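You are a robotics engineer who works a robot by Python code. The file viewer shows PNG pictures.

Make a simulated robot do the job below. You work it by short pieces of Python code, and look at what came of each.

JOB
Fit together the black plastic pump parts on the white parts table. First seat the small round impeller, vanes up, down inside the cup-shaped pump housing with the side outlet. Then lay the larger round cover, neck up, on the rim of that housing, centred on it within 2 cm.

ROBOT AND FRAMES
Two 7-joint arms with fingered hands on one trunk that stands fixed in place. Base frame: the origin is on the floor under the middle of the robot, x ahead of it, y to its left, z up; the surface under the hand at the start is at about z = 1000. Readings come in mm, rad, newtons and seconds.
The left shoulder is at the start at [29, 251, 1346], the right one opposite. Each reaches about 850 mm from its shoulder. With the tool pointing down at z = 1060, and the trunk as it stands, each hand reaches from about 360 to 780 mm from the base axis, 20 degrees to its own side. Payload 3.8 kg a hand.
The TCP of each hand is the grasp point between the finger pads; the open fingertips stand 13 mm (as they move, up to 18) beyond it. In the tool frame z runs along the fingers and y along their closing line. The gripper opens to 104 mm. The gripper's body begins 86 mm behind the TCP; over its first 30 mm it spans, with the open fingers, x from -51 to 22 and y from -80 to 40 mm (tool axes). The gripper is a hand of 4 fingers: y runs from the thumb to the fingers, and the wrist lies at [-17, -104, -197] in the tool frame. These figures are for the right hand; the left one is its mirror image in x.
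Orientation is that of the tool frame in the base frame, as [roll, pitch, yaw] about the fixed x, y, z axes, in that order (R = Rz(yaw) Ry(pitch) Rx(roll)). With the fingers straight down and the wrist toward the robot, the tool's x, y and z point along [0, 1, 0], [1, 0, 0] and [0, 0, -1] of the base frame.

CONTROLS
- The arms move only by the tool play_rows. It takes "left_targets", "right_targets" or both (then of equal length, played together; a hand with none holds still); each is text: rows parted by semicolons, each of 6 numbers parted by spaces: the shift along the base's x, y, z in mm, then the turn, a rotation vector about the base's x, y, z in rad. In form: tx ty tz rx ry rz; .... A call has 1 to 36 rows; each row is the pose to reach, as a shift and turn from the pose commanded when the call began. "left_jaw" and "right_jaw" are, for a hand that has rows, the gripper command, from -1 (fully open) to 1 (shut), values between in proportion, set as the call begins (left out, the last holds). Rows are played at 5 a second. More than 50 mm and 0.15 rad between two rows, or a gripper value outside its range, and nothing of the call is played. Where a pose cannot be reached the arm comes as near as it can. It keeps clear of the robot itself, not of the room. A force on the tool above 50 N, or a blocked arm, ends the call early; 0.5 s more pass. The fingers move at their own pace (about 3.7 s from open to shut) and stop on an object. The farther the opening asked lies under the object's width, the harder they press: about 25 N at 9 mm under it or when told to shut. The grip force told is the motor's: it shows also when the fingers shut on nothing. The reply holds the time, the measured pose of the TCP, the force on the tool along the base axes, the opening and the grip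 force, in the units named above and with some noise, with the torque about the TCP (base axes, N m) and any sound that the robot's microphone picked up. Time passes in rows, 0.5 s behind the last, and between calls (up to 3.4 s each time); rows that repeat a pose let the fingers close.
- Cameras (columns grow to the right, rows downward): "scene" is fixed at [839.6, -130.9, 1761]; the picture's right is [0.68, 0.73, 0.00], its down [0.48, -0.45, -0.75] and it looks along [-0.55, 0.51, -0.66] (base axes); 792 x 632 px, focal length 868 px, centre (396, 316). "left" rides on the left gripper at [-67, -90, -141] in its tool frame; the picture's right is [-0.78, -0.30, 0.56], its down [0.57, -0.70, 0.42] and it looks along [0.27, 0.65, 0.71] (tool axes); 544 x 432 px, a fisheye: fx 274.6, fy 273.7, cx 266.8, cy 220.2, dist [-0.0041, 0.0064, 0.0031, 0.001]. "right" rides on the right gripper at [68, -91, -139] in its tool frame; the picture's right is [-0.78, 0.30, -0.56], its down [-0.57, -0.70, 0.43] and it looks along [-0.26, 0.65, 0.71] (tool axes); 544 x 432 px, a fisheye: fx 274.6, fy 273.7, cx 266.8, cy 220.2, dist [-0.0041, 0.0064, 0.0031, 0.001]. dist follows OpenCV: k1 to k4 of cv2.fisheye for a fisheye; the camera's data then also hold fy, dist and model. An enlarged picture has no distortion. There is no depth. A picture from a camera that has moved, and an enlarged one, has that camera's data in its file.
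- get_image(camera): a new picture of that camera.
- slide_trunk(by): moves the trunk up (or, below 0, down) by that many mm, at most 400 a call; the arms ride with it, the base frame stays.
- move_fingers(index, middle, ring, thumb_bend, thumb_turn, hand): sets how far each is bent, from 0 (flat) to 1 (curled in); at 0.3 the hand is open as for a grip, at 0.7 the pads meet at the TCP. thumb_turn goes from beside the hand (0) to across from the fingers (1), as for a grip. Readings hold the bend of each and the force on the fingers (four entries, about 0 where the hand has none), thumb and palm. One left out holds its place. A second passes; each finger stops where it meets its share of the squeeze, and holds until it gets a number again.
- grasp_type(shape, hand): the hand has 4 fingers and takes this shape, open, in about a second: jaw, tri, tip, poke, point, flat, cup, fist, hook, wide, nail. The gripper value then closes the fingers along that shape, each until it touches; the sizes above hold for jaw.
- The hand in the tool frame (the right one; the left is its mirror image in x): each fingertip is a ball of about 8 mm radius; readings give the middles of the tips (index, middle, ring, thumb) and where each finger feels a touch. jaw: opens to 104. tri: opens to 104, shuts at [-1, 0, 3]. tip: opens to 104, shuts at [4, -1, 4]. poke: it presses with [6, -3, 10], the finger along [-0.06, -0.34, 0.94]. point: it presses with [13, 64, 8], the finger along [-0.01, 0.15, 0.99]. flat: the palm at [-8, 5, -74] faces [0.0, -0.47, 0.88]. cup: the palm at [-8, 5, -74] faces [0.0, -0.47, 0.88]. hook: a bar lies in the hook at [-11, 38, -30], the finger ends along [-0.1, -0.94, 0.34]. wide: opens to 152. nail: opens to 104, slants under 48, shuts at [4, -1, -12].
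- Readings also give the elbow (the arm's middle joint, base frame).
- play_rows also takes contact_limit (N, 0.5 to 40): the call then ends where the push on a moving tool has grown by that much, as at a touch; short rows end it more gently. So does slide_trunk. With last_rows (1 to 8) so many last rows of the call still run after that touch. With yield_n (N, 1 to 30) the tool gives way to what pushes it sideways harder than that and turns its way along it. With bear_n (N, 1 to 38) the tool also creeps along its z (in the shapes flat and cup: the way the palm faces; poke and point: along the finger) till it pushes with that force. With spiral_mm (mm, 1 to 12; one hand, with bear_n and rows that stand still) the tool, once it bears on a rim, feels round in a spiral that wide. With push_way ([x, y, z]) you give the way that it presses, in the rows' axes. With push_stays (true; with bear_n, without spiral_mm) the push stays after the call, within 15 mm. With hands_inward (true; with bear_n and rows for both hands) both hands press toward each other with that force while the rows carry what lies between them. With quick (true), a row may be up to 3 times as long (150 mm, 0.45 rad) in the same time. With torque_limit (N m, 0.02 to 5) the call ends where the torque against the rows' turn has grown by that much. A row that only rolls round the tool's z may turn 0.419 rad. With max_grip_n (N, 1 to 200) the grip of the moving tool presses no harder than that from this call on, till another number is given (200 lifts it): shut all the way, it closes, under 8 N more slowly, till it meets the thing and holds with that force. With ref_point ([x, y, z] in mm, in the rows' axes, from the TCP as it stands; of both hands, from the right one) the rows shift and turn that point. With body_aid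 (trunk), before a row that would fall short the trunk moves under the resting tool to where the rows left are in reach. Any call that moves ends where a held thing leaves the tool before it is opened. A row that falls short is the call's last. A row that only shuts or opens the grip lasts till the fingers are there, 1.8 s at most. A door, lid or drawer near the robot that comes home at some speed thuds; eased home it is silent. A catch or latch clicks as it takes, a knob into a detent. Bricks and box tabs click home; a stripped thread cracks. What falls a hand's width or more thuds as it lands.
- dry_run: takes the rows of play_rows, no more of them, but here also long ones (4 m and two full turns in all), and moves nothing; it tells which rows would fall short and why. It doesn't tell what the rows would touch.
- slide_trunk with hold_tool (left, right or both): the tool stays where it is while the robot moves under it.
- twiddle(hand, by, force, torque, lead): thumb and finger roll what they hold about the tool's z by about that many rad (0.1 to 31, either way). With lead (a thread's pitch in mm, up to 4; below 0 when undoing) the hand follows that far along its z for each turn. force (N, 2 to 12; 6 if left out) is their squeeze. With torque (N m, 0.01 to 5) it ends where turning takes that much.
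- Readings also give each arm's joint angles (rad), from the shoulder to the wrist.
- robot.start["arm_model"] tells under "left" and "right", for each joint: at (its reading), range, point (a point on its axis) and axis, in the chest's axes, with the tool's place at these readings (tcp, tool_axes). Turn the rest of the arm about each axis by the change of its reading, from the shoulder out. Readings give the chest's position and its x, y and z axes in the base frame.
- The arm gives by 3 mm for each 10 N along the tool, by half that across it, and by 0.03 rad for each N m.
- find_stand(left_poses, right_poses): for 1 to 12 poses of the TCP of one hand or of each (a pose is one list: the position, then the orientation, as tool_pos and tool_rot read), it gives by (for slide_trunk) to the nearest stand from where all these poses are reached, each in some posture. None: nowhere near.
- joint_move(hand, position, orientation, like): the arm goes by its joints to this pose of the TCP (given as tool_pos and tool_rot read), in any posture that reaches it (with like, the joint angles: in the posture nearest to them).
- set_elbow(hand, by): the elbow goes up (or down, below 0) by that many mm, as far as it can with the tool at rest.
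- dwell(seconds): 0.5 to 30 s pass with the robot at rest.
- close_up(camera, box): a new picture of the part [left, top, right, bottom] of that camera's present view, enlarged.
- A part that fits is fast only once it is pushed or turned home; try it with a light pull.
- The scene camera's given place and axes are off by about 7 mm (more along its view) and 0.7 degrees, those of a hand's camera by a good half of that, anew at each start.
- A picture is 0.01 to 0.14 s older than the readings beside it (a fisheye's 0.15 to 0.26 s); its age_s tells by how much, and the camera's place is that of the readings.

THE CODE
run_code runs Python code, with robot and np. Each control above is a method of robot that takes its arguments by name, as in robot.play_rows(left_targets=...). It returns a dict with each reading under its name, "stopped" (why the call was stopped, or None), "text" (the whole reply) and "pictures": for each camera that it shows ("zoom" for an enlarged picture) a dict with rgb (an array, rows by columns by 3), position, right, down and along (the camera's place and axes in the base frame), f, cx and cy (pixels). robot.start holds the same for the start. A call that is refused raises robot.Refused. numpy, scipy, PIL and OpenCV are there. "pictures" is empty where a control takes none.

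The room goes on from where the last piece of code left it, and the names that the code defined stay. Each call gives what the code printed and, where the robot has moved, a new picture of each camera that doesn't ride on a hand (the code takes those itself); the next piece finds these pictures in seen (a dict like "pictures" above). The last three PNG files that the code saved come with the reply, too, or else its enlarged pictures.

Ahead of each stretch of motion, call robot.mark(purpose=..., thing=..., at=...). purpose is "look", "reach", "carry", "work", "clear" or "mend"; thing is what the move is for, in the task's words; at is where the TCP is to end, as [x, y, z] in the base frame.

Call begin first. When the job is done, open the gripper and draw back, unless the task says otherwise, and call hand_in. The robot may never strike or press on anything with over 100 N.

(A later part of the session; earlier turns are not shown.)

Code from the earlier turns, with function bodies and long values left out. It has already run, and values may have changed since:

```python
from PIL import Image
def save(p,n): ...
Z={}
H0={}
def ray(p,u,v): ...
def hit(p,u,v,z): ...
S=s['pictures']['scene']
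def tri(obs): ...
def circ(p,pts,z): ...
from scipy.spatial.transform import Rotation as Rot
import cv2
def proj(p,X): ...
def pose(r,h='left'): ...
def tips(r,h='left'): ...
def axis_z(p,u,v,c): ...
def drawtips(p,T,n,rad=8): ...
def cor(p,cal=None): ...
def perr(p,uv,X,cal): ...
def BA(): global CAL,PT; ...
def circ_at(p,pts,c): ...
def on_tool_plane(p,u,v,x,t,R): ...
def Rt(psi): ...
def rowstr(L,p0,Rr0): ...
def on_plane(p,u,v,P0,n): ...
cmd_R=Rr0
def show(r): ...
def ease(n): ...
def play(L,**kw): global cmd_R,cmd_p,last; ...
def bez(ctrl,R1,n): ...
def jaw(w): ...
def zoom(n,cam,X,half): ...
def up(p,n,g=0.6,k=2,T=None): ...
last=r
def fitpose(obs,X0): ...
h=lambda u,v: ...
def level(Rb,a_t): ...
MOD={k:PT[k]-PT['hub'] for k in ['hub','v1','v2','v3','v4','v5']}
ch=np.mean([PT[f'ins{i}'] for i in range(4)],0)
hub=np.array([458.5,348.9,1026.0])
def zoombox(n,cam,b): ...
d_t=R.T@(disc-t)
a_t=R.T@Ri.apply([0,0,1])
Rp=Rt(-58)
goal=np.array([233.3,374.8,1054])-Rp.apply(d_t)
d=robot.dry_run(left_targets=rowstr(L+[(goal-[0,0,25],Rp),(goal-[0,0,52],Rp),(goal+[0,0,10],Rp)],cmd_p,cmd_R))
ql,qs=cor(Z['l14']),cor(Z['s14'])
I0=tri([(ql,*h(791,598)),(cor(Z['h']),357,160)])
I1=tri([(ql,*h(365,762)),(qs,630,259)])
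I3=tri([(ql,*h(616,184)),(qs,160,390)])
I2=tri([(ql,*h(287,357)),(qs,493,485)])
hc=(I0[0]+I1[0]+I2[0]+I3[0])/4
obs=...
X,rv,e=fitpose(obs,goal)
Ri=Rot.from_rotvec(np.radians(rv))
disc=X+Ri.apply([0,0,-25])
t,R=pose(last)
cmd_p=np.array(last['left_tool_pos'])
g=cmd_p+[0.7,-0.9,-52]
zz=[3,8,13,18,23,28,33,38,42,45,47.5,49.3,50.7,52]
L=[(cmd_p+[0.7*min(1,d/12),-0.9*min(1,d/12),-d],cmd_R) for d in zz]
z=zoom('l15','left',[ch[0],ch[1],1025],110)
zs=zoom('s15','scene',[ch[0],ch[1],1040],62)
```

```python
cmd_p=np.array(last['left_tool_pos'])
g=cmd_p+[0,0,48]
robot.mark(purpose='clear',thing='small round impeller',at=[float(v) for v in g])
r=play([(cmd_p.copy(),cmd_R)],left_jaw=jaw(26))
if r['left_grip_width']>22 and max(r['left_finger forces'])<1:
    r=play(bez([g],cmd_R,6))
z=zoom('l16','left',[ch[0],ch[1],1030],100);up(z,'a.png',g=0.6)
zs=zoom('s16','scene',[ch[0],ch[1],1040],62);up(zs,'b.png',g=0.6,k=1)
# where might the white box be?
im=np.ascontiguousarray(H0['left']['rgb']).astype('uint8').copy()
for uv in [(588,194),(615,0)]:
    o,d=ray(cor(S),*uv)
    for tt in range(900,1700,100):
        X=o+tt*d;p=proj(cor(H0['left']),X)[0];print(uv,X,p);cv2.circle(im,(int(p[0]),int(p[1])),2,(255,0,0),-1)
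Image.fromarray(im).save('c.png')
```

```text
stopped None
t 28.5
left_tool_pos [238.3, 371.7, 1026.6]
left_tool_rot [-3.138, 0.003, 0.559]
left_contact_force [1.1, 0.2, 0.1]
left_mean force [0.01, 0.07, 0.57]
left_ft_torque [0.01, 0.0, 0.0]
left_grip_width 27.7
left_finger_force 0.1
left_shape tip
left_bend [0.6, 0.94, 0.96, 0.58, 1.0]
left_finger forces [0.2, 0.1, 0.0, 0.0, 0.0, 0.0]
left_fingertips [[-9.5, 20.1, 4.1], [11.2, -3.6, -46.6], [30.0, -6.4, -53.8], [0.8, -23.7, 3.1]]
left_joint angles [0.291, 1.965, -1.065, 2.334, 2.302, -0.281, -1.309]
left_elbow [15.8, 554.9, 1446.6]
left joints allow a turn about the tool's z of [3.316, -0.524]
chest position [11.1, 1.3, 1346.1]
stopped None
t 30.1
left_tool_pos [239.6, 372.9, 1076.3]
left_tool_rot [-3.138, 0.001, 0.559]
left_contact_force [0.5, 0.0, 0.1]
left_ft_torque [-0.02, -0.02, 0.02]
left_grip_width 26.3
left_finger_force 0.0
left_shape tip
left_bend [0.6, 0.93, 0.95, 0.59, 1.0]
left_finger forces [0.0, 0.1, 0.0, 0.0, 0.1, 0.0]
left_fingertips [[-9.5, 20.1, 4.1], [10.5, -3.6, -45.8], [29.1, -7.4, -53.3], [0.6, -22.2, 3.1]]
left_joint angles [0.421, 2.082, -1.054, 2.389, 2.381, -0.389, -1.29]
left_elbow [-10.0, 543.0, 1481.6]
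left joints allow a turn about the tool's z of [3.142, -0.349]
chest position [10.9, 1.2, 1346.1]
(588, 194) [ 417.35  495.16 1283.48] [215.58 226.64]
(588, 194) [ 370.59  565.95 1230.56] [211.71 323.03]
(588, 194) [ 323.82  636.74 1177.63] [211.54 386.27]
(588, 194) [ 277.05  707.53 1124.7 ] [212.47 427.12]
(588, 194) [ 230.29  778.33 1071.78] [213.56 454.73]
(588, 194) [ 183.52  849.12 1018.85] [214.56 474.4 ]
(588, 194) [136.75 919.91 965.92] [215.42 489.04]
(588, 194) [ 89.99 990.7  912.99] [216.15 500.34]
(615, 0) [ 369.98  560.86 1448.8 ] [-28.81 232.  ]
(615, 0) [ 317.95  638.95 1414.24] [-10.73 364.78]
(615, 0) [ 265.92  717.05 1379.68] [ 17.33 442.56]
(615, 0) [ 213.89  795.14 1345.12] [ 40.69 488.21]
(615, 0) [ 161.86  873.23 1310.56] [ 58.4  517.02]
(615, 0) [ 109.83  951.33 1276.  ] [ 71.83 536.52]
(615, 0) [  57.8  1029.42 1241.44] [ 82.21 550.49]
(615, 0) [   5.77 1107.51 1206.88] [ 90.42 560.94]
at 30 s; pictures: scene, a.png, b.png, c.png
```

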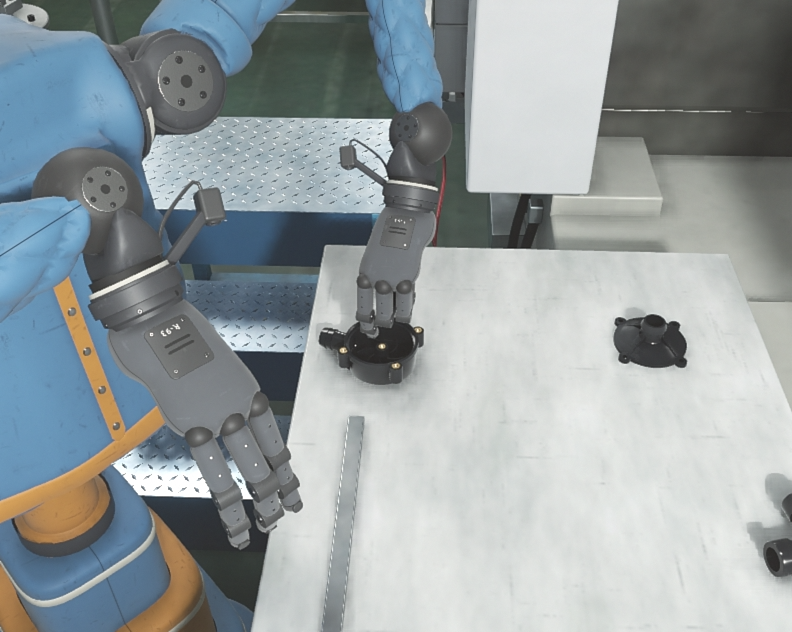

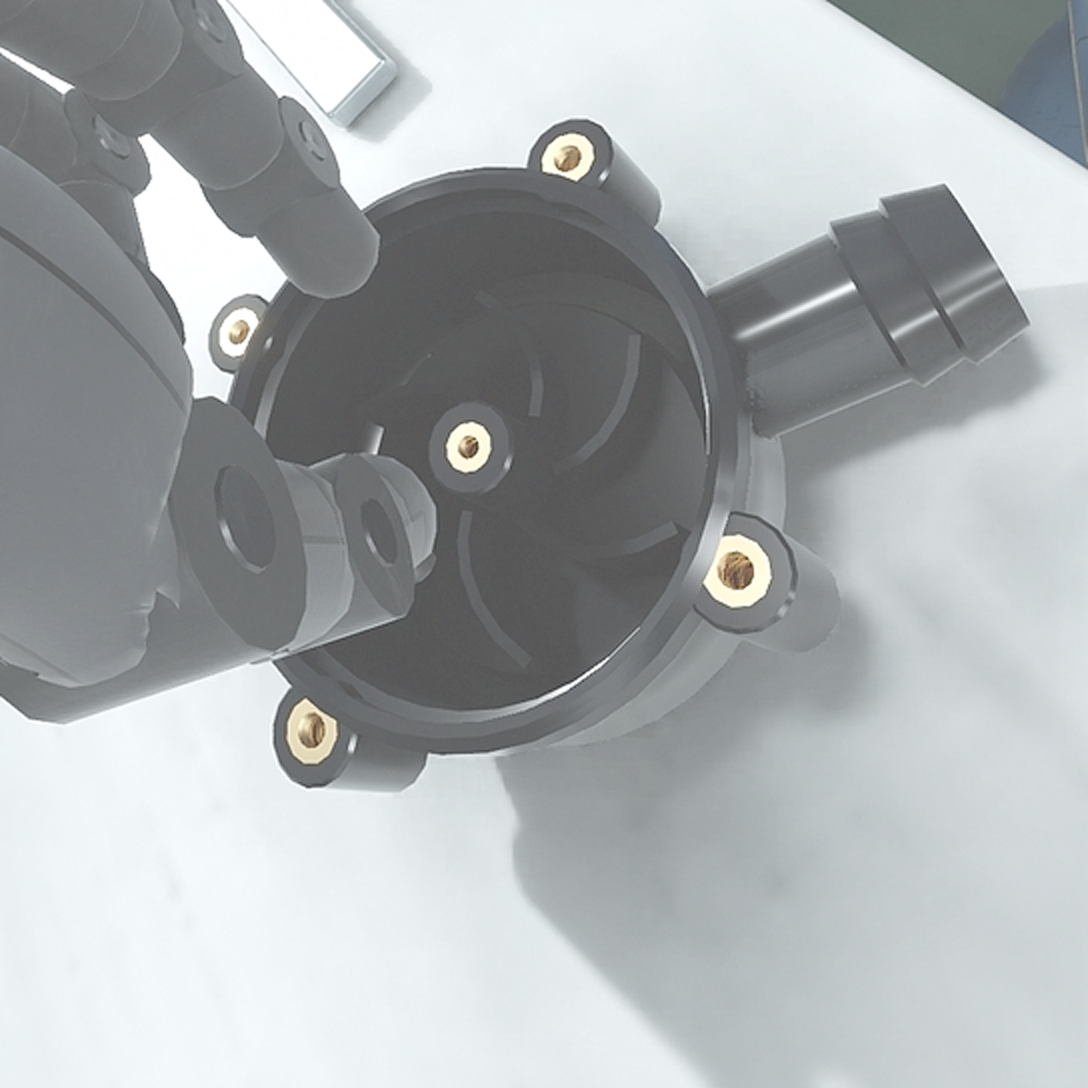

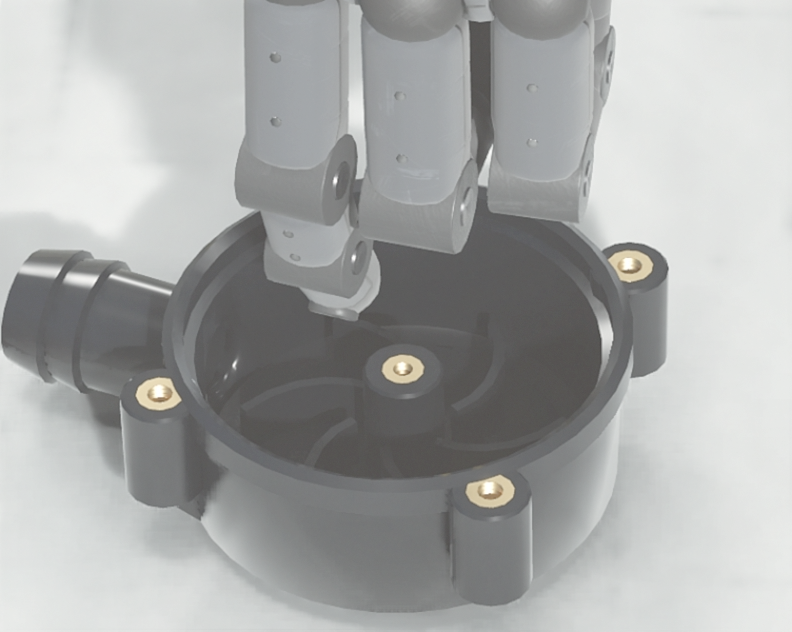

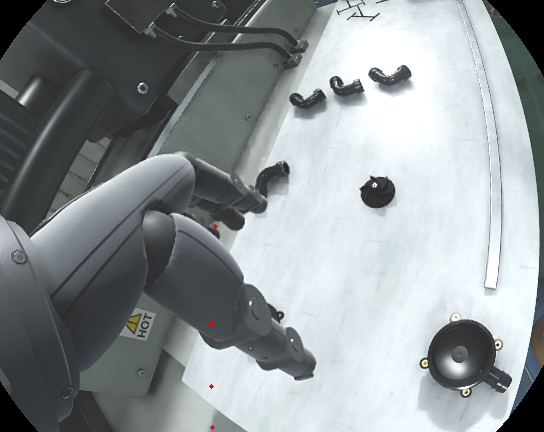

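```python
ql,qs=cor(Z['l16']),cor(Z['s16'])
I1=tri([(ql,*h(312,730)),(qs,628,265)]);I3=tri([(ql,*h(567,157)),(qs,158,394)]);I2=tri([(ql,*h(237,332)),(qs,489,490)]);Hb=tri([(ql,*h(467,446)),(qs,402,368)])
hc=(I1[0]+I3[0])/2;print(I1,I2,I3,'centre',hc,'hub',Hb)
hang=np.degrees(np.arctan2(*(I1[0]-I3[0])[1::-1]))-90;print(hang)
zc=cor(Z['c']);Lg=np.array([hit(zc,*uv,1006.5) for uv in [(190,180),(567,207),(616,461),(219,432)]]);cc=Lg.mean(0);print(cc,np.degrees(np.arctan2(*(Lg-cc)[:,1::-1].T)))
Rg=Rt(-40);g=np.array([cc[0]-1,cc[1],1072])
cmd_p=np.array(last['left_tool_pos'])
L=bez([[280,420,1100],[425,620,1110],g],Rg,13)
d=robot.dry_run(left_targets=rowstr(L+[(g-[0,0,45],Rg)],cmd_p,cmd_R));print(d['text'])
if 'every row is in reach' in d['text']:
    robot.mark(purpose='reach',thing='larger round cover',at=[float(v) for v in g])
    robot.grasp_type(shape='tri',hand='left')
    r=play(L,left_jaw=jaw(48));T=tips(r)
    z=zoom('l17','left',cc+[0,0,25],90);up(z,'a.png',g=0.6,T=T)
    zs=zoom('s17','scene',cc+[0,0,30],62);up(zs,'b.png',g=0.6,k=1,T=T)
```

```text
(array([ 253.47,  417.09, 1042.  ]), [0.2, 0.2]) (array([ 281.98,  354.31, 1041.93]), [0.0, 0.0]) (array([ 218.9 ,  325.8 , 1041.69]), [0.1, 0.1]) centre [ 236.19  371.45 1041.84] hub (array([ 237.38,  371.69, 1032.14]), [0.0, 0.0])
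-20.744167014630392
[ 442.3   649.76 1006.5 ] [175.78  85.82  -3.98 -94.21]
every row is in reach
left fingertips at the last pose, as now bent (base frame): [[449.0, 630.0, 1021.0], [444.0, 661.0, 1071.0], [454.0, 677.0, 1079.0], [423.0, 664.0, 1022.0]]
stopped None
t 34.2
left_tool_pos [440.1, 651.3, 1068.9]
left_tool_rot [3.141, -0.003, 0.869]
left_contact_force [0.2, -0.7, 0.1]
left_ft_torque [-0.01, -0.02, 0.0]
left_grip_width 48.3
left_finger_force 0.0
left_shape tri
left_bend [0.52, 0.52, 0.95, 0.51, 1.0]
left_finger forces [0.0, 0.0, 0.0, 0.1, 0.1, 0.1]
left_fingertips [[-10.1, 31.1, 4.6], [11.1, 32.0, 4.3], [29.1, -7.4, -53.3], [0.1, -33.0, 2.6]]
left_joint angles [0.766, 1.241, -0.534, 0.831, 1.855, -1.377, -1.307]
left_elbow [129.2, 551.3, 1271.7]
left joints allow a turn about the tool's z of [0.175, -3.491]
chest position [12.1, 1.9, 1346.4]
at 34 s; pictures: scene, a.png, b.png
```

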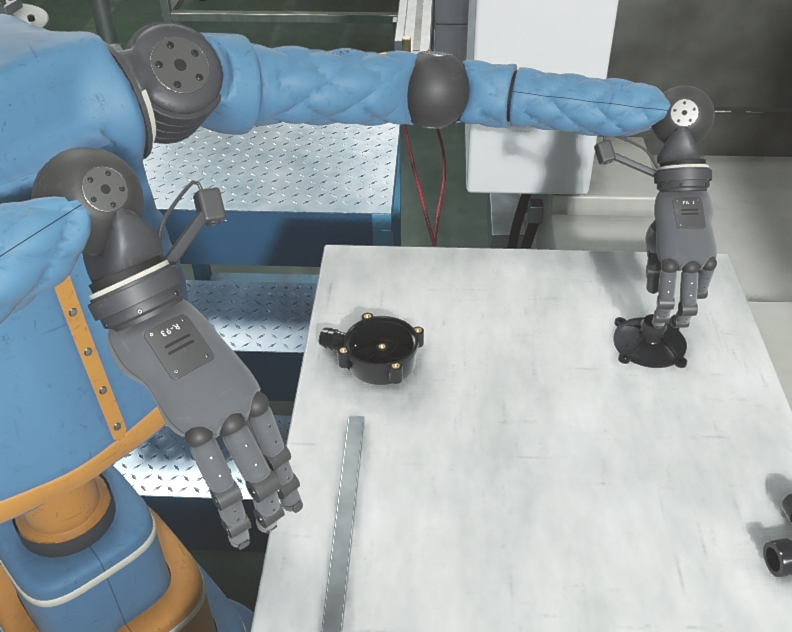

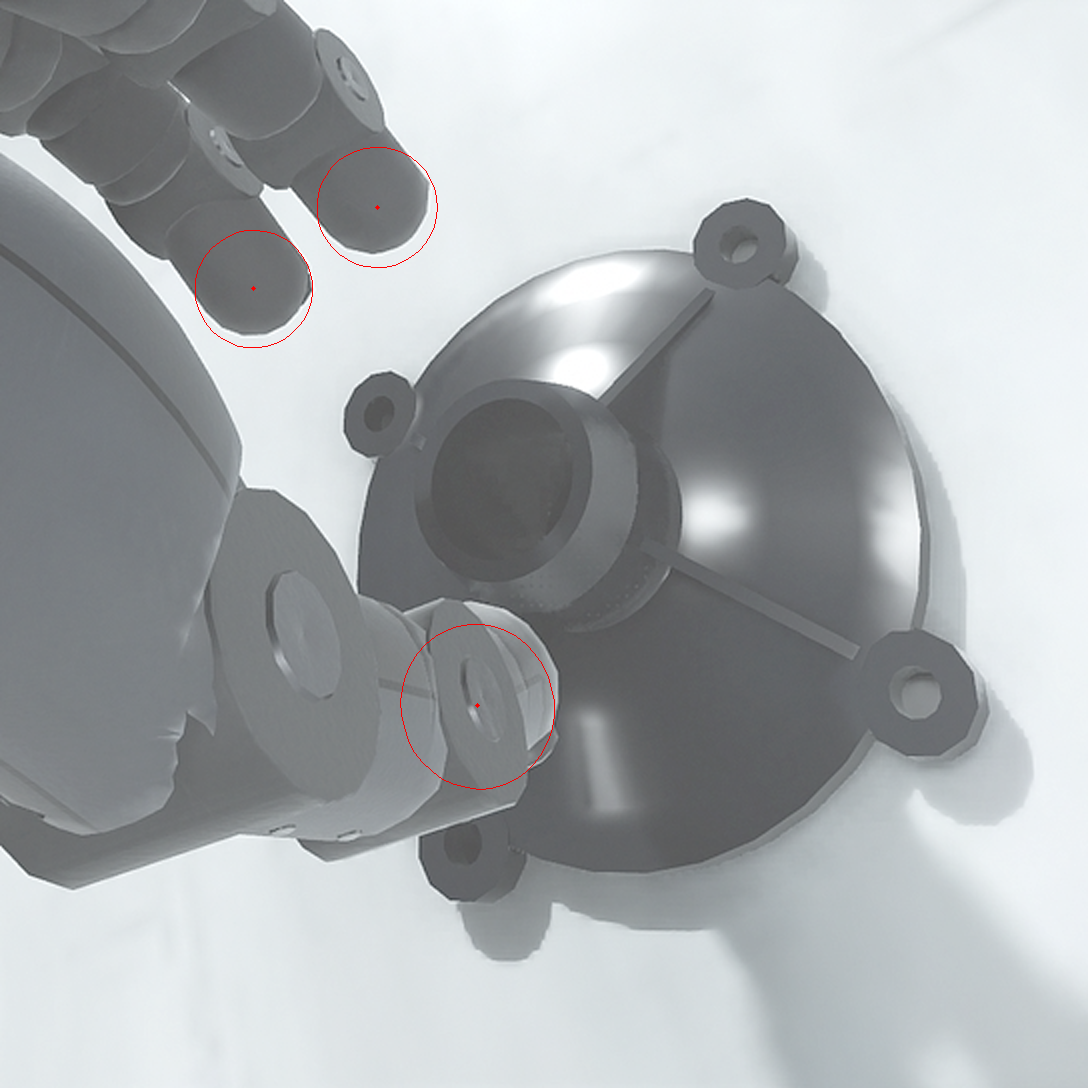

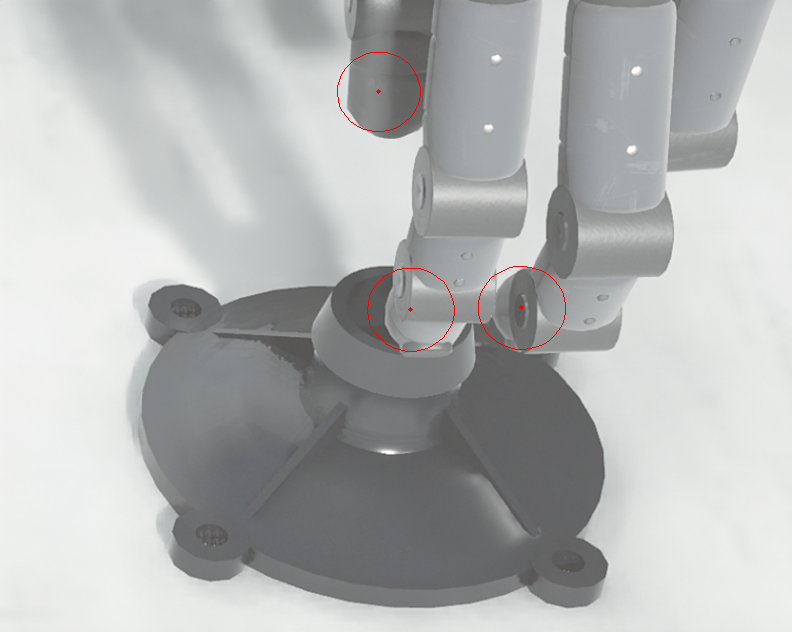

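```python
ql,qs=cor(Z['l17']),cor(Z['c'])
CP={}
for k,a,b in [('A',(916,692),(190,180)),('B',(463,845),(567,207)),('C',(379,413),(616,461)),('D',(738,244),(219,432)),('top',(502,481),(430,183))]:
    CP[k],e=tri([(ql,*h(*a)),(qs,*b)]);print(k,CP[k],e)
for z_ in [1036,1039,1042]: print(z_,circ(ql,[h(*u) for u in [(415,490),(430,425),(500,381),(565,403),(592,470),(560,552),(495,582),(440,555)]],z_))
for z_ in [1003,1006.5,1010]:
    P=np.array([hit(ql,*h(*a),z_) for a in [(916,692),(463,845),(379,413),(738,244)]]);print(P.mean(0),np.linalg.norm(P-P.mean(0),axis=1))
```

```text
A [ 392.75  653.28 1006.04] [0.7, 0.7]
B [ 445.23  698.59 1005.66] [0.6, 0.6]
C [ 490.52  646.   1005.81] [1.0, 1.0]
D [ 437.83  601.19 1005.66] [0.7, 0.7]
top [ 441.36  649.97 1037.9 ] [0.9, 0.9]
1036 (array([442.37, 648.91,  13.78]), np.float64(0.6202133826464511))
1039 (array([440.42, 649.03,  13.54]), np.float64(0.6091945260151981))
1042 (array([438.47, 649.15,  13.29]), np.float64(0.5981756693525959))
[ 442.45  649.2  1003.  ] [49.47 49.63 49.54 49.29]
[ 440.55  649.32 1006.5 ] [48.61 48.77 48.69 48.43]
[ 438.65  649.43 1010.  ] [47.75 47.91 47.83 47.58]
at 34 s; pictures: none, as the robot has not moved
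```

```python
cmd_p=np.array(last['left_tool_pos'])
g=np.array([441.3,648.7,1028.0])
robot.mark(purpose='reach',thing='larger round cover',at=[float(v) for v in g])
r=play(bez([g+[0,0,22],g],cmd_R,8),contact_limit=4,left_jaw=jaw(44))
err=g-np.array(r['left_tool_pos']);print('err',err)
if not r['stopped'] and np.linalg.norm(err)<4:
    r=play([(cmd_p+0.8*err,cmd_R)]*6,left_jaw=1,max_grip_n=10)
T=tips(r);print(T)
z=zoom('l18','left',cc+[0,0,15],105);up(z,'a.png',g=0.6)
zs=zoom('s18','scene',cc+[0,0,20],62);up(zs,'b.png',g=0.6,k=1)
```

```text
stopped None
t 36.5
left_tool_pos [441.4, 646.8, 1028.3]
left_tool_rot [3.141, -0.005, 0.869]
left_contact_force [-0.3, -0.3, 1.2]
left_ft_torque [-0.04, -0.01, -0.02]
left_grip_width 44.1
left_finger_force 0.0
left_shape tri
left_bend [0.53, 0.53, 0.95, 0.53, 1.0]
left_finger forces [0.1, 0.0, 0.0, 0.0, 0.0, 0.0]
left_fingertips [[-9.1, 29.2, 3.8], [10.5, 29.4, 4.1], [29.1, -7.4, -53.3], [0.3, -31.3, 3.3]]
left_joint angles [0.702, 1.196, -0.525, 0.792, 1.866, -1.316, -1.363]
left_elbow [131.0, 544.5, 1264.1]
left joints allow a turn about the tool's z of [0.175, -0.873]
chest position [12.1, 1.8, 1346.4]
err [-0.1  1.9 -0.3]
stopped None
t 38.3
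left_tool_pos [440.4, 647.5, 1029.3]
left_tool_rot [3.139, -0.005, 0.869]
left_contact_force [-0.5, -0.8, 0.6]
left_mean force [-0.23, -0.31, 0.61]
left_ft_torque [0.01, -0.06, -0.01]
left_grip_width 23.9
left_finger_force 8.1
left_shape tri
left_bend [0.63, 0.62, 0.99, 0.6, 1.0]
left_finger forces [2.8, 4.7, 0.1, 0.1, 6.3, 0.0]
left_fingertips [[-8.3, 16.9, 4.4], [11.5, 17.9, 3.0], [29.7, -7.1, -60.4], [0.3, -22.4, 2.6]]
left_touch [[-5.0, 11.5, 3.8], [12.5, 15.1, 11.9], None, [1.7, -17.4, 2.8]]
left_joint angles [0.71, 1.192, -0.524, 0.775, 1.862, -1.323, -1.375]
left_elbow [135.6, 544.2, 1258.7]
left joints allow a turn about the tool's z of [0.175, -0.873]
chest position [12.1, 1.6, 1346.4]
[[ 447.97  630.26 1024.9 ]
 [ 461.51  644.73 1026.4 ]
 [ 453.84  674.64 1089.83]
 [ 423.5   662.2  1026.64]]
at 38 s; pictures: scene, a.png, b.png
```

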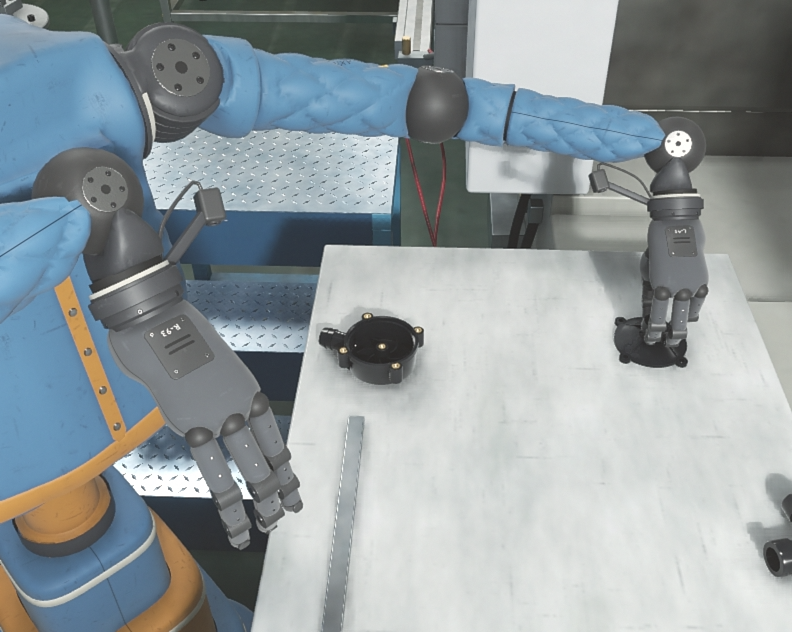

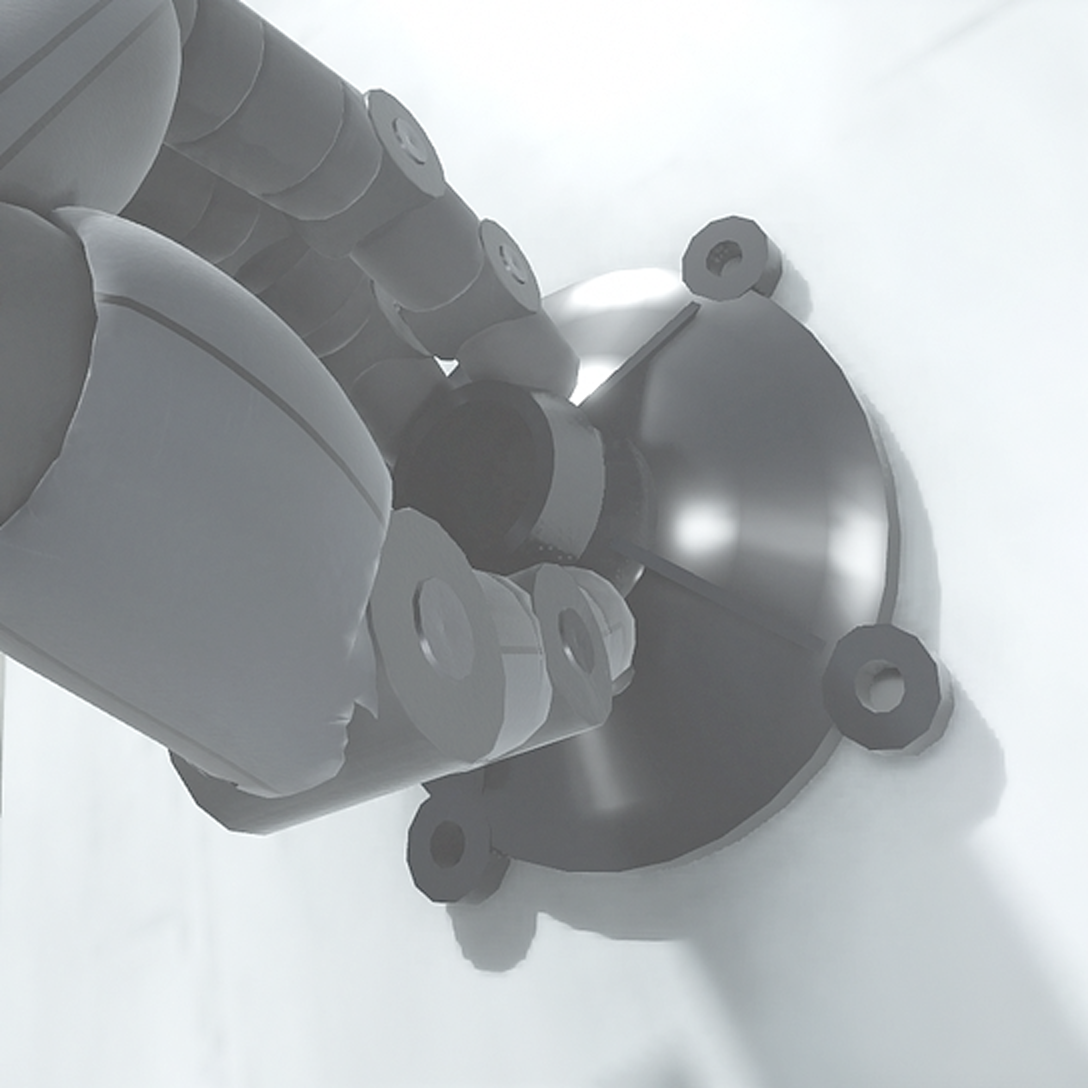

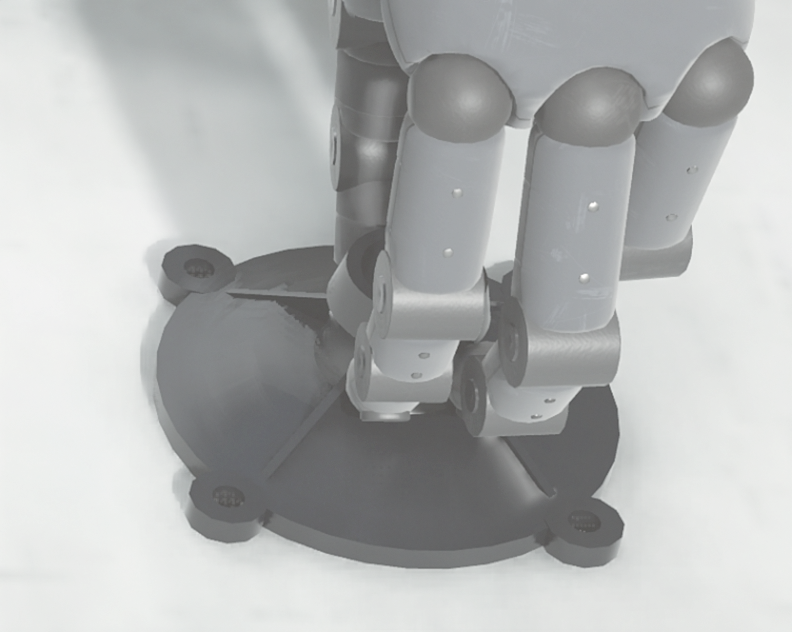

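```python
cmd_p=np.array(last['left_tool_pos'])
g=cmd_p+[0.5,0.8,1.3];Rg=Rt(-47)
L=[(cmd_p.copy(),cmd_R),(cmd_p+[0,0,0.5],Rt(-40.5)),(g,Rt(-43)),(g,Rt(-45.8)),(g,Rg)]
d=robot.dry_run(left_targets=rowstr(L+[(g+[0,0,20],Rg)],cmd_p,cmd_R));print(d['text'])
if 'every row is in reach' in d['text']:
    robot.mark(purpose='mend',thing='larger round cover',at=[float(v) for v in g])
    r=play([(cmd_p.copy(),cmd_R)],left_jaw=jaw(35))
    r=play(L[2:])
    r=play([(cmd_p.copy(),cmd_R)]*5,left_jaw=1,max_grip_n=10)
    T=tips(r);print(T)
    z=zoom('l19','left',cc+[0,0,15],105);up(z,'a.png',g=0.6)
    zs=zoom('s19','scene',cc+[0,0,20],62);up(zs,'b.png',g=0.6,k=1)
```

```text
every row is in reach
left fingertips at the last pose, as now bent (base frame): [[447.0, 632.0, 1046.0], [462.0, 644.0, 1047.0], [458.0, 675.0, 1110.0], [427.0, 666.0, 1047.0]]
stopped None
t 39.6
left_tool_pos [441.3, 650.2, 1030.6]
left_tool_rot [3.141, -0.005, 0.869]
left_contact_force [0.3, -0.4, -0.3]
left_mean force [-0.03, -0.01, 0.43]
left_ft_torque [0.01, -0.01, 0.04]
left_grip_width 34.4
left_finger_force 0.0
left_shape tri
left_bend [0.57, 0.57, 0.96, 0.57, 1.0]
left_finger forces [0.1, 0.0, 0.0, 0.0, 0.0, 0.1]
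left_fingertips [[-9.4, 25.1, 4.1], [10.7, 24.2, 3.4], [30.8, -6.8, -54.8], [-0.6, -25.3, 3.6]]
left_joint angles [0.71, 1.192, -0.525, 0.777, 1.861, -1.325, -1.372]
left_elbow [135.6, 544.2, 1258.7]
left joints allow a turn about the tool's z of [0.175, -0.873]
chest position [12.2, 1.8, 1346.4]
stopped None
t 40.7
left_tool_pos [440.9, 650.5, 1031.2]
left_tool_rot [3.139, -0.003, 0.747]
left_contact_force [-0.2, 0.2, 0.0]
left_ft_torque [0.01, -0.02, 0.02]
left_grip_width 34.1
left_finger_force 0.0
left_shape tri
left_bend [0.57, 0.56, 0.95, 0.56, 1.0]
left_finger forces [0.0, 0.1, 0.0, 0.1, 0.0, 0.0]
left_fingertips [[-9.4, 25.1, 4.1], [10.7, 24.2, 3.4], [30.2, -7.0, -53.5], [-0.6, -25.3, 3.6]]
left_joint angles [0.867, 1.117, -0.562, 0.595, 1.784, -1.461, -1.543]
left_elbow [162.9, 531.5, 1260.4]
left joints allow a turn about the tool's z of [0.0, -0.873]
chest position [12.4, 1.8, 1346.4]
stopped None
t 42.6
left_tool_pos [440.8, 650.7, 1031.4]
left_tool_rot [3.138, -0.001, 0.75]
left_contact_force [-0.6, -0.2, -0.5]
left_mean force [0.02, 0.15, -0.05]
left_ft_torque [-0.05, -0.02, 0.01]
left_grip_width 23.4
left_finger_force 9.6
left_shape tri
left_bend [0.62, 0.63, 1.0, 0.6, 1.0]
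left_finger forces [5.0, 4.5, 0.0, 0.0, 8.6, 0.0]
left_fingertips [[-8.2, 19.4, 3.6], [10.1, 16.4, 3.4], [29.9, -6.3, -62.4], [-0.2, -21.2, 1.5]]
left_touch [[-6.8, 13.6, 4.3], [10.7, 12.2, 7.3], None, [-2.4, -15.3, 2.5]]
left_joint angles [0.866, 1.117, -0.56, 0.597, 1.784, -1.461, -1.543]
left_elbow [160.4, 533.1, 1263.2]
left joints allow a turn about the tool's z of [0.0, -0.873]
chest position [12.3, 1.8, 1346.4]
[[ 448.04  630.91 1027.86]
 [ 459.38  645.58 1028.07]
 [ 458.18  675.81 1093.81]
 [ 426.21  666.07 1029.82]]
at 43 s; pictures: scene, a.png, b.png
```

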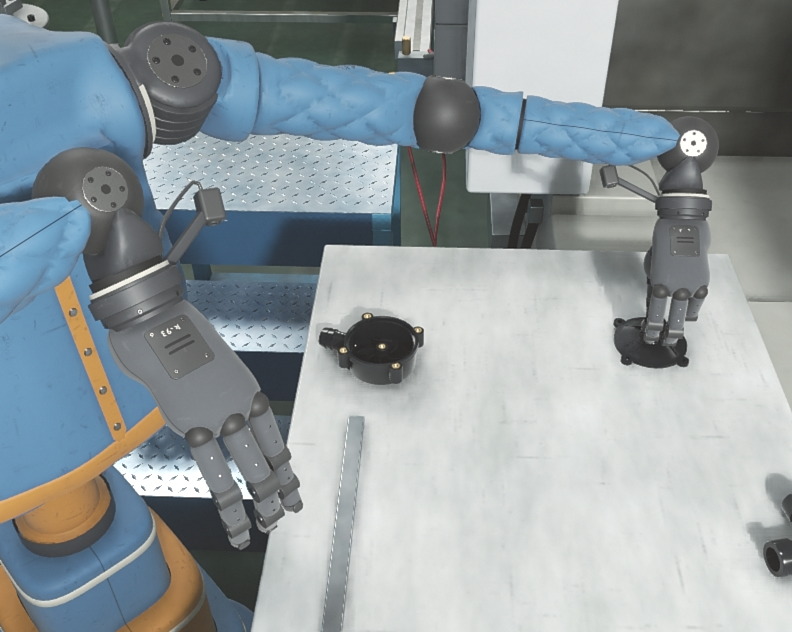

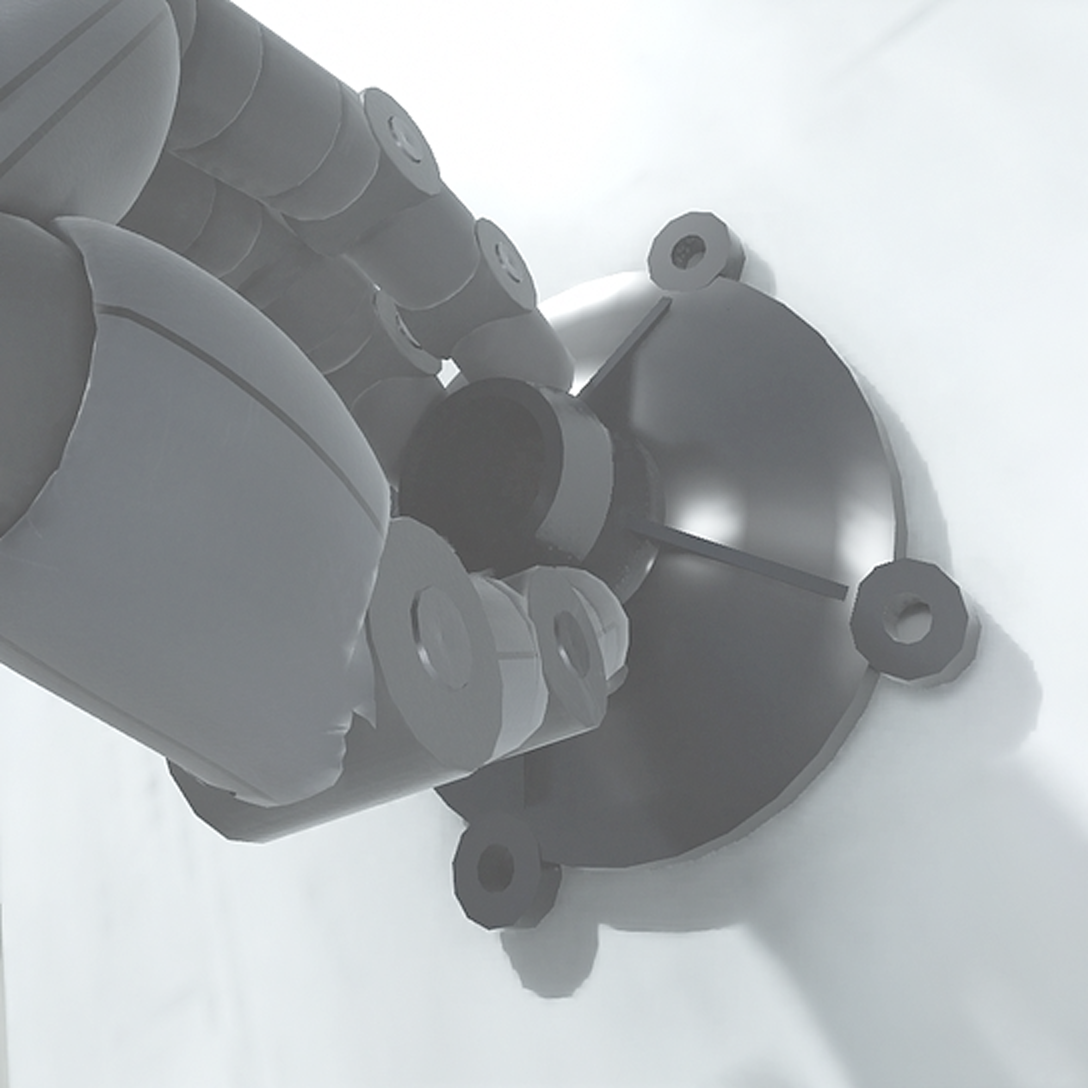

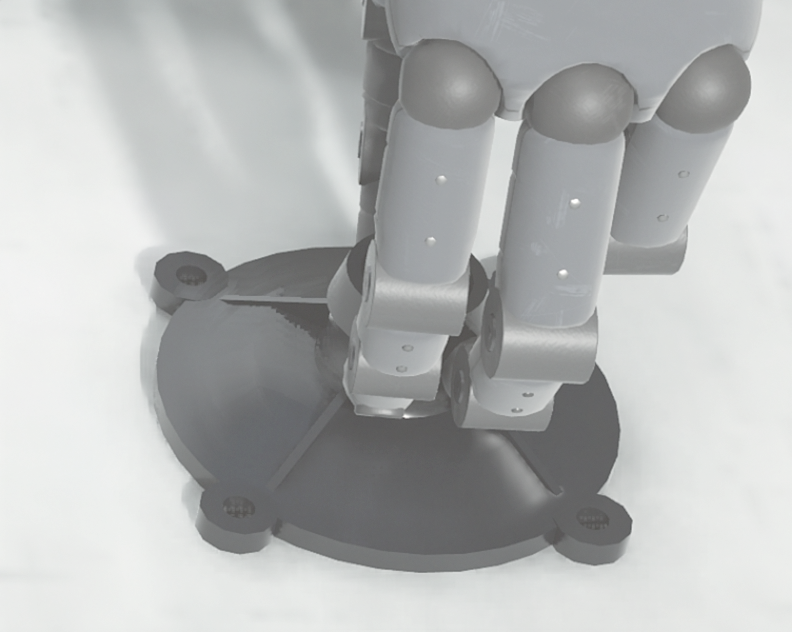

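```python
cmd_p=np.array(last['left_tool_pos'])
g=cmd_p+[-2,-3,16]
robot.mark(purpose='carry',thing='larger round cover',at=[float(v) for v in g])
r=play(bez([cmd_p+[0,0,10],g],cmd_R,5))
t,R=pose(r)
z=zoom('l20','left',t+[0,0,-10],105);up(z,'a.png',g=0.6)
zs=zoom('s20','scene',t+[0,0,-8],62);up(zs,'b.png',g=0.6,k=1)
```

```text
stopped None
t 44.0
left_tool_pos [439.1, 646.1, 1045.0]
left_tool_rot [3.14, -0.002, 0.753]
left_contact_force [-0.5, 0.1, -0.8]
left_ft_torque [0.04, -0.03, -0.01]
left_grip_width 21.5
left_finger_force 6.7
left_shape tri
left_bend [0.62, 0.63, 1.0, 0.61, 1.0]
left_finger forces [3.2, 3.5, 0.0, 0.1, 6.0, 0.0]
left_fingertips [[-8.2, 19.4, 3.6], [10.1, 16.4, 3.4], [30.6, -4.7, -64.2], [-0.4, -20.4, 2.6]]
left_touch [[-6.6, 14.1, 4.1], [9.5, 12.0, 6.0], None, [-1.3, -14.3, 3.2]]
left_joint angles [0.817, 1.164, -0.539, 0.703, 1.813, -1.454, -1.475]
left_elbow [146.3, 539.6, 1269.7]
left joints allow a turn about the tool's z of [0.175, -0.873]
chest position [12.2, 1.9, 1346.4]
at 44 s; pictures: scene, a.png, b.png
```

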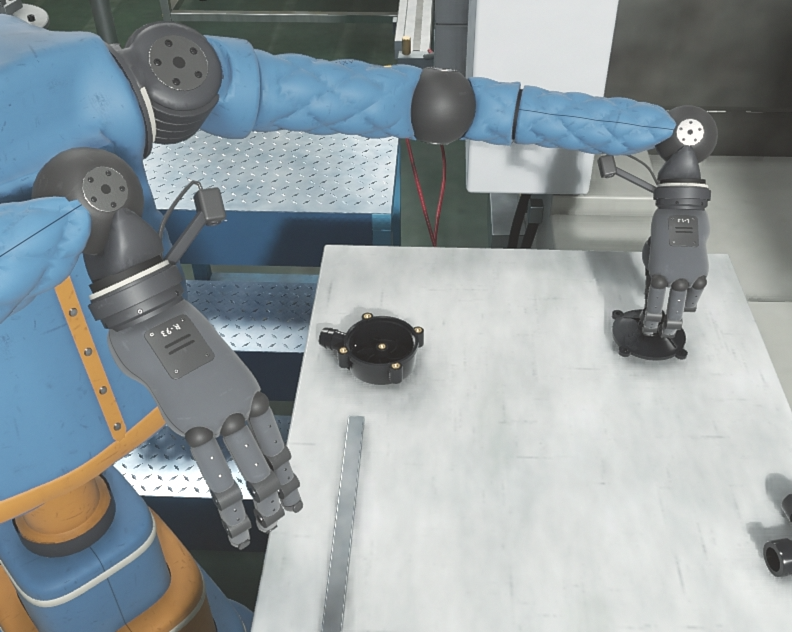

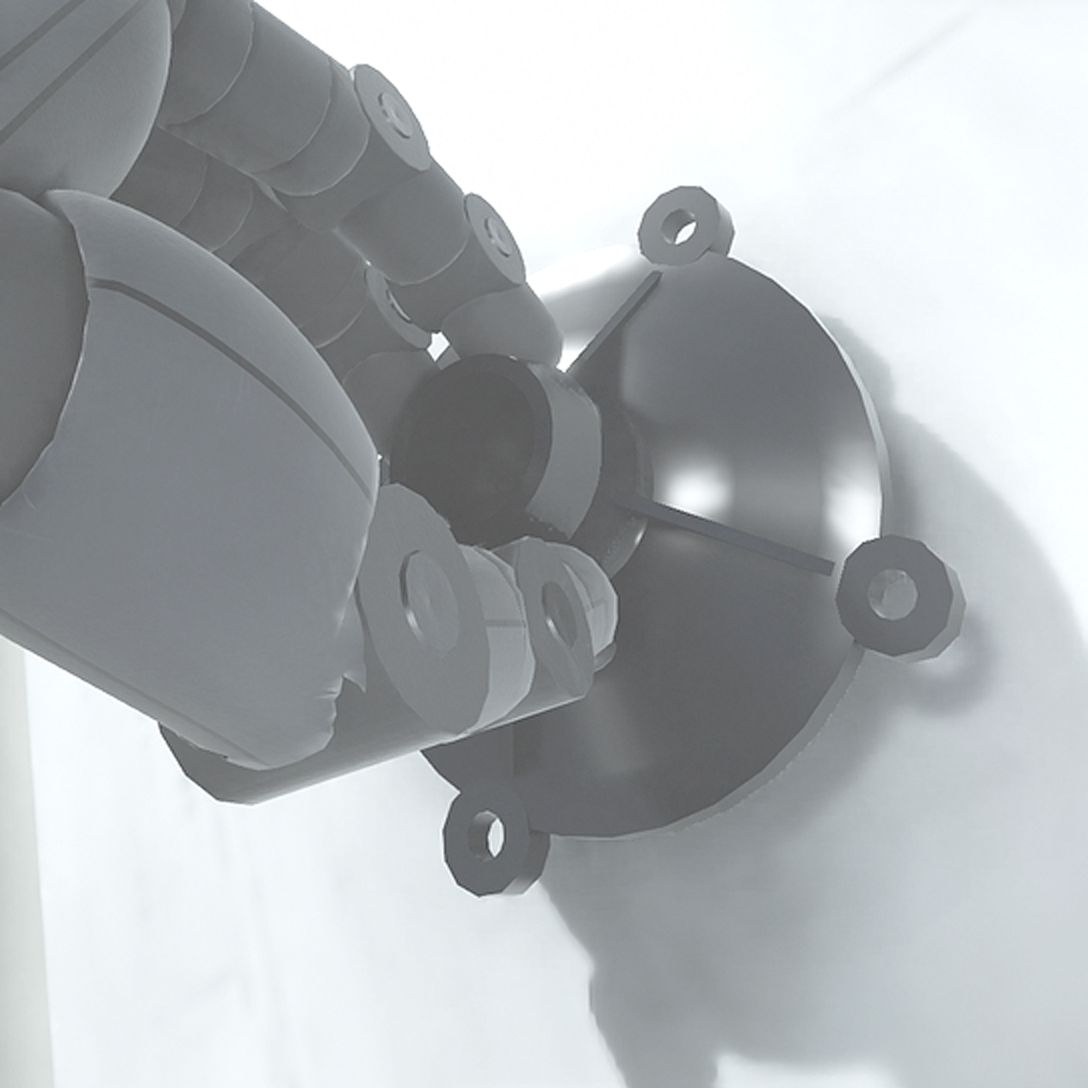

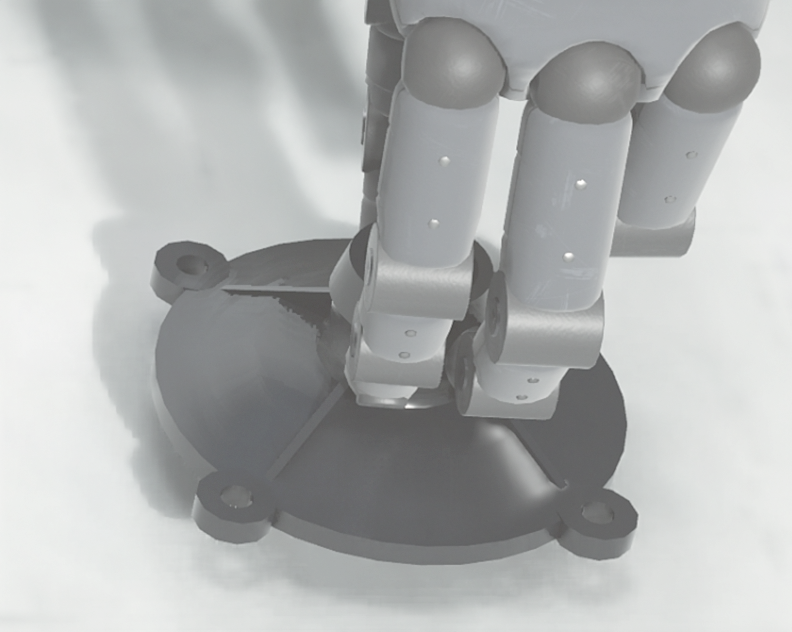

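```python
for k,a in dict(A=180,B=90,C=0,D=-90).items(): MOD[k]=48.95*np.array([np.cos(np.radians(a)),np.sin(np.radians(a)),0])
obs=[(Z['l20'],k,h(*uv)) for k,uv in dict(A=(893,594),B=(482,834),D=(679,226)).items()]+[(Z['s20'],k,uv) for k,uv in dict(A=(191,264),C=(597,512),D=(236,495)).items()]
X,rv,e=fitpose(obs,t-[0,0,25]);print(X,rv,e)
Rc=Rot.from_rotvec(np.radians(rv));t,R=pose(last);c_t=R.T@(X-t);print(c_t)
Rp=Rt(-47+(-20.7-rv[2]))
goal=np.array([236.2,371.5,1041.8+6+16])-Rp.apply(c_t);print(goal,-47+(-20.7-rv[2]))
cmd_p=t.copy()
L=bez([[415,612,1095],[280,432,1102],goal],Rp,17)
d=robot.dry_run(left_targets=rowstr(L+[(goal-[0,0,20],Rp),(goal+[0,0,25],Rp)],cmd_p,cmd_R));print(d['text'])
if 'every row is in reach' in d['text'] and e<1.5 and np.hypot(*rv[:2])<4:
    robot.mark(purpose='carry',thing='larger round cover',at=[float(v) for v in goal])
    r=play(L)
    z=zoom('l21','left',[236,372,1055],110);up(z,'a.png',g=0.6)
    zs=zoom('s21','scene',[236,372,1048],62);up(zs,'b.png',g=0.6,k=1)
```

```text
[ 439.87  644.67 1021.27] [-0.11  0.33 -1.29] 1.1757424414294926
[-0.46  1.54 23.74]
[ 236.01  373.09 1087.54] -66.41094432441649
every row is in reach
left fingertips at the last pose, as now bent (base frame): [[237.0, 353.0, 1110.0], [253.0, 362.0, 1110.0], [262.0, 389.0, 1178.0], [228.0, 393.0, 1111.0]]
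stopped None
t 47.9
left_tool_pos [234.3, 373.1, 1088.5]
left_tool_rot [-3.141, -0.002, 0.41]
left_contact_force [-0.8, 0.4, -0.4]
left_ft_torque [0.01, 0.0, 0.0]
left_grip_width 20.9
left_finger_force 7.2
left_shape tri
left_bend [0.61, 0.63, 1.0, 0.61, 1.0]
left_finger forces [3.5, 3.1, 0.0, 0.0, 6.0, 0.0]
left_fingertips [[-8.2, 19.4, 3.6], [10.1, 16.4, 3.4], [30.6, -4.7, -64.2], [-0.4, -20.4, 2.6]]
left_touch [[-5.6, 14.3, 4.2], [9.7, 11.6, 4.0], None, [-1.9, -14.1, 3.4]]
left_joint angles [0.436, 2.094, -1.011, 2.365, 2.457, -0.531, -1.443]
left_elbow [-11.9, 539.9, 1480.7]
left joints allow a turn about the tool's z of [2.967, -0.349]
chest position [11.5, 2.1, 1347.3]
at 48 s; pictures: scene, a.png, b.png
```

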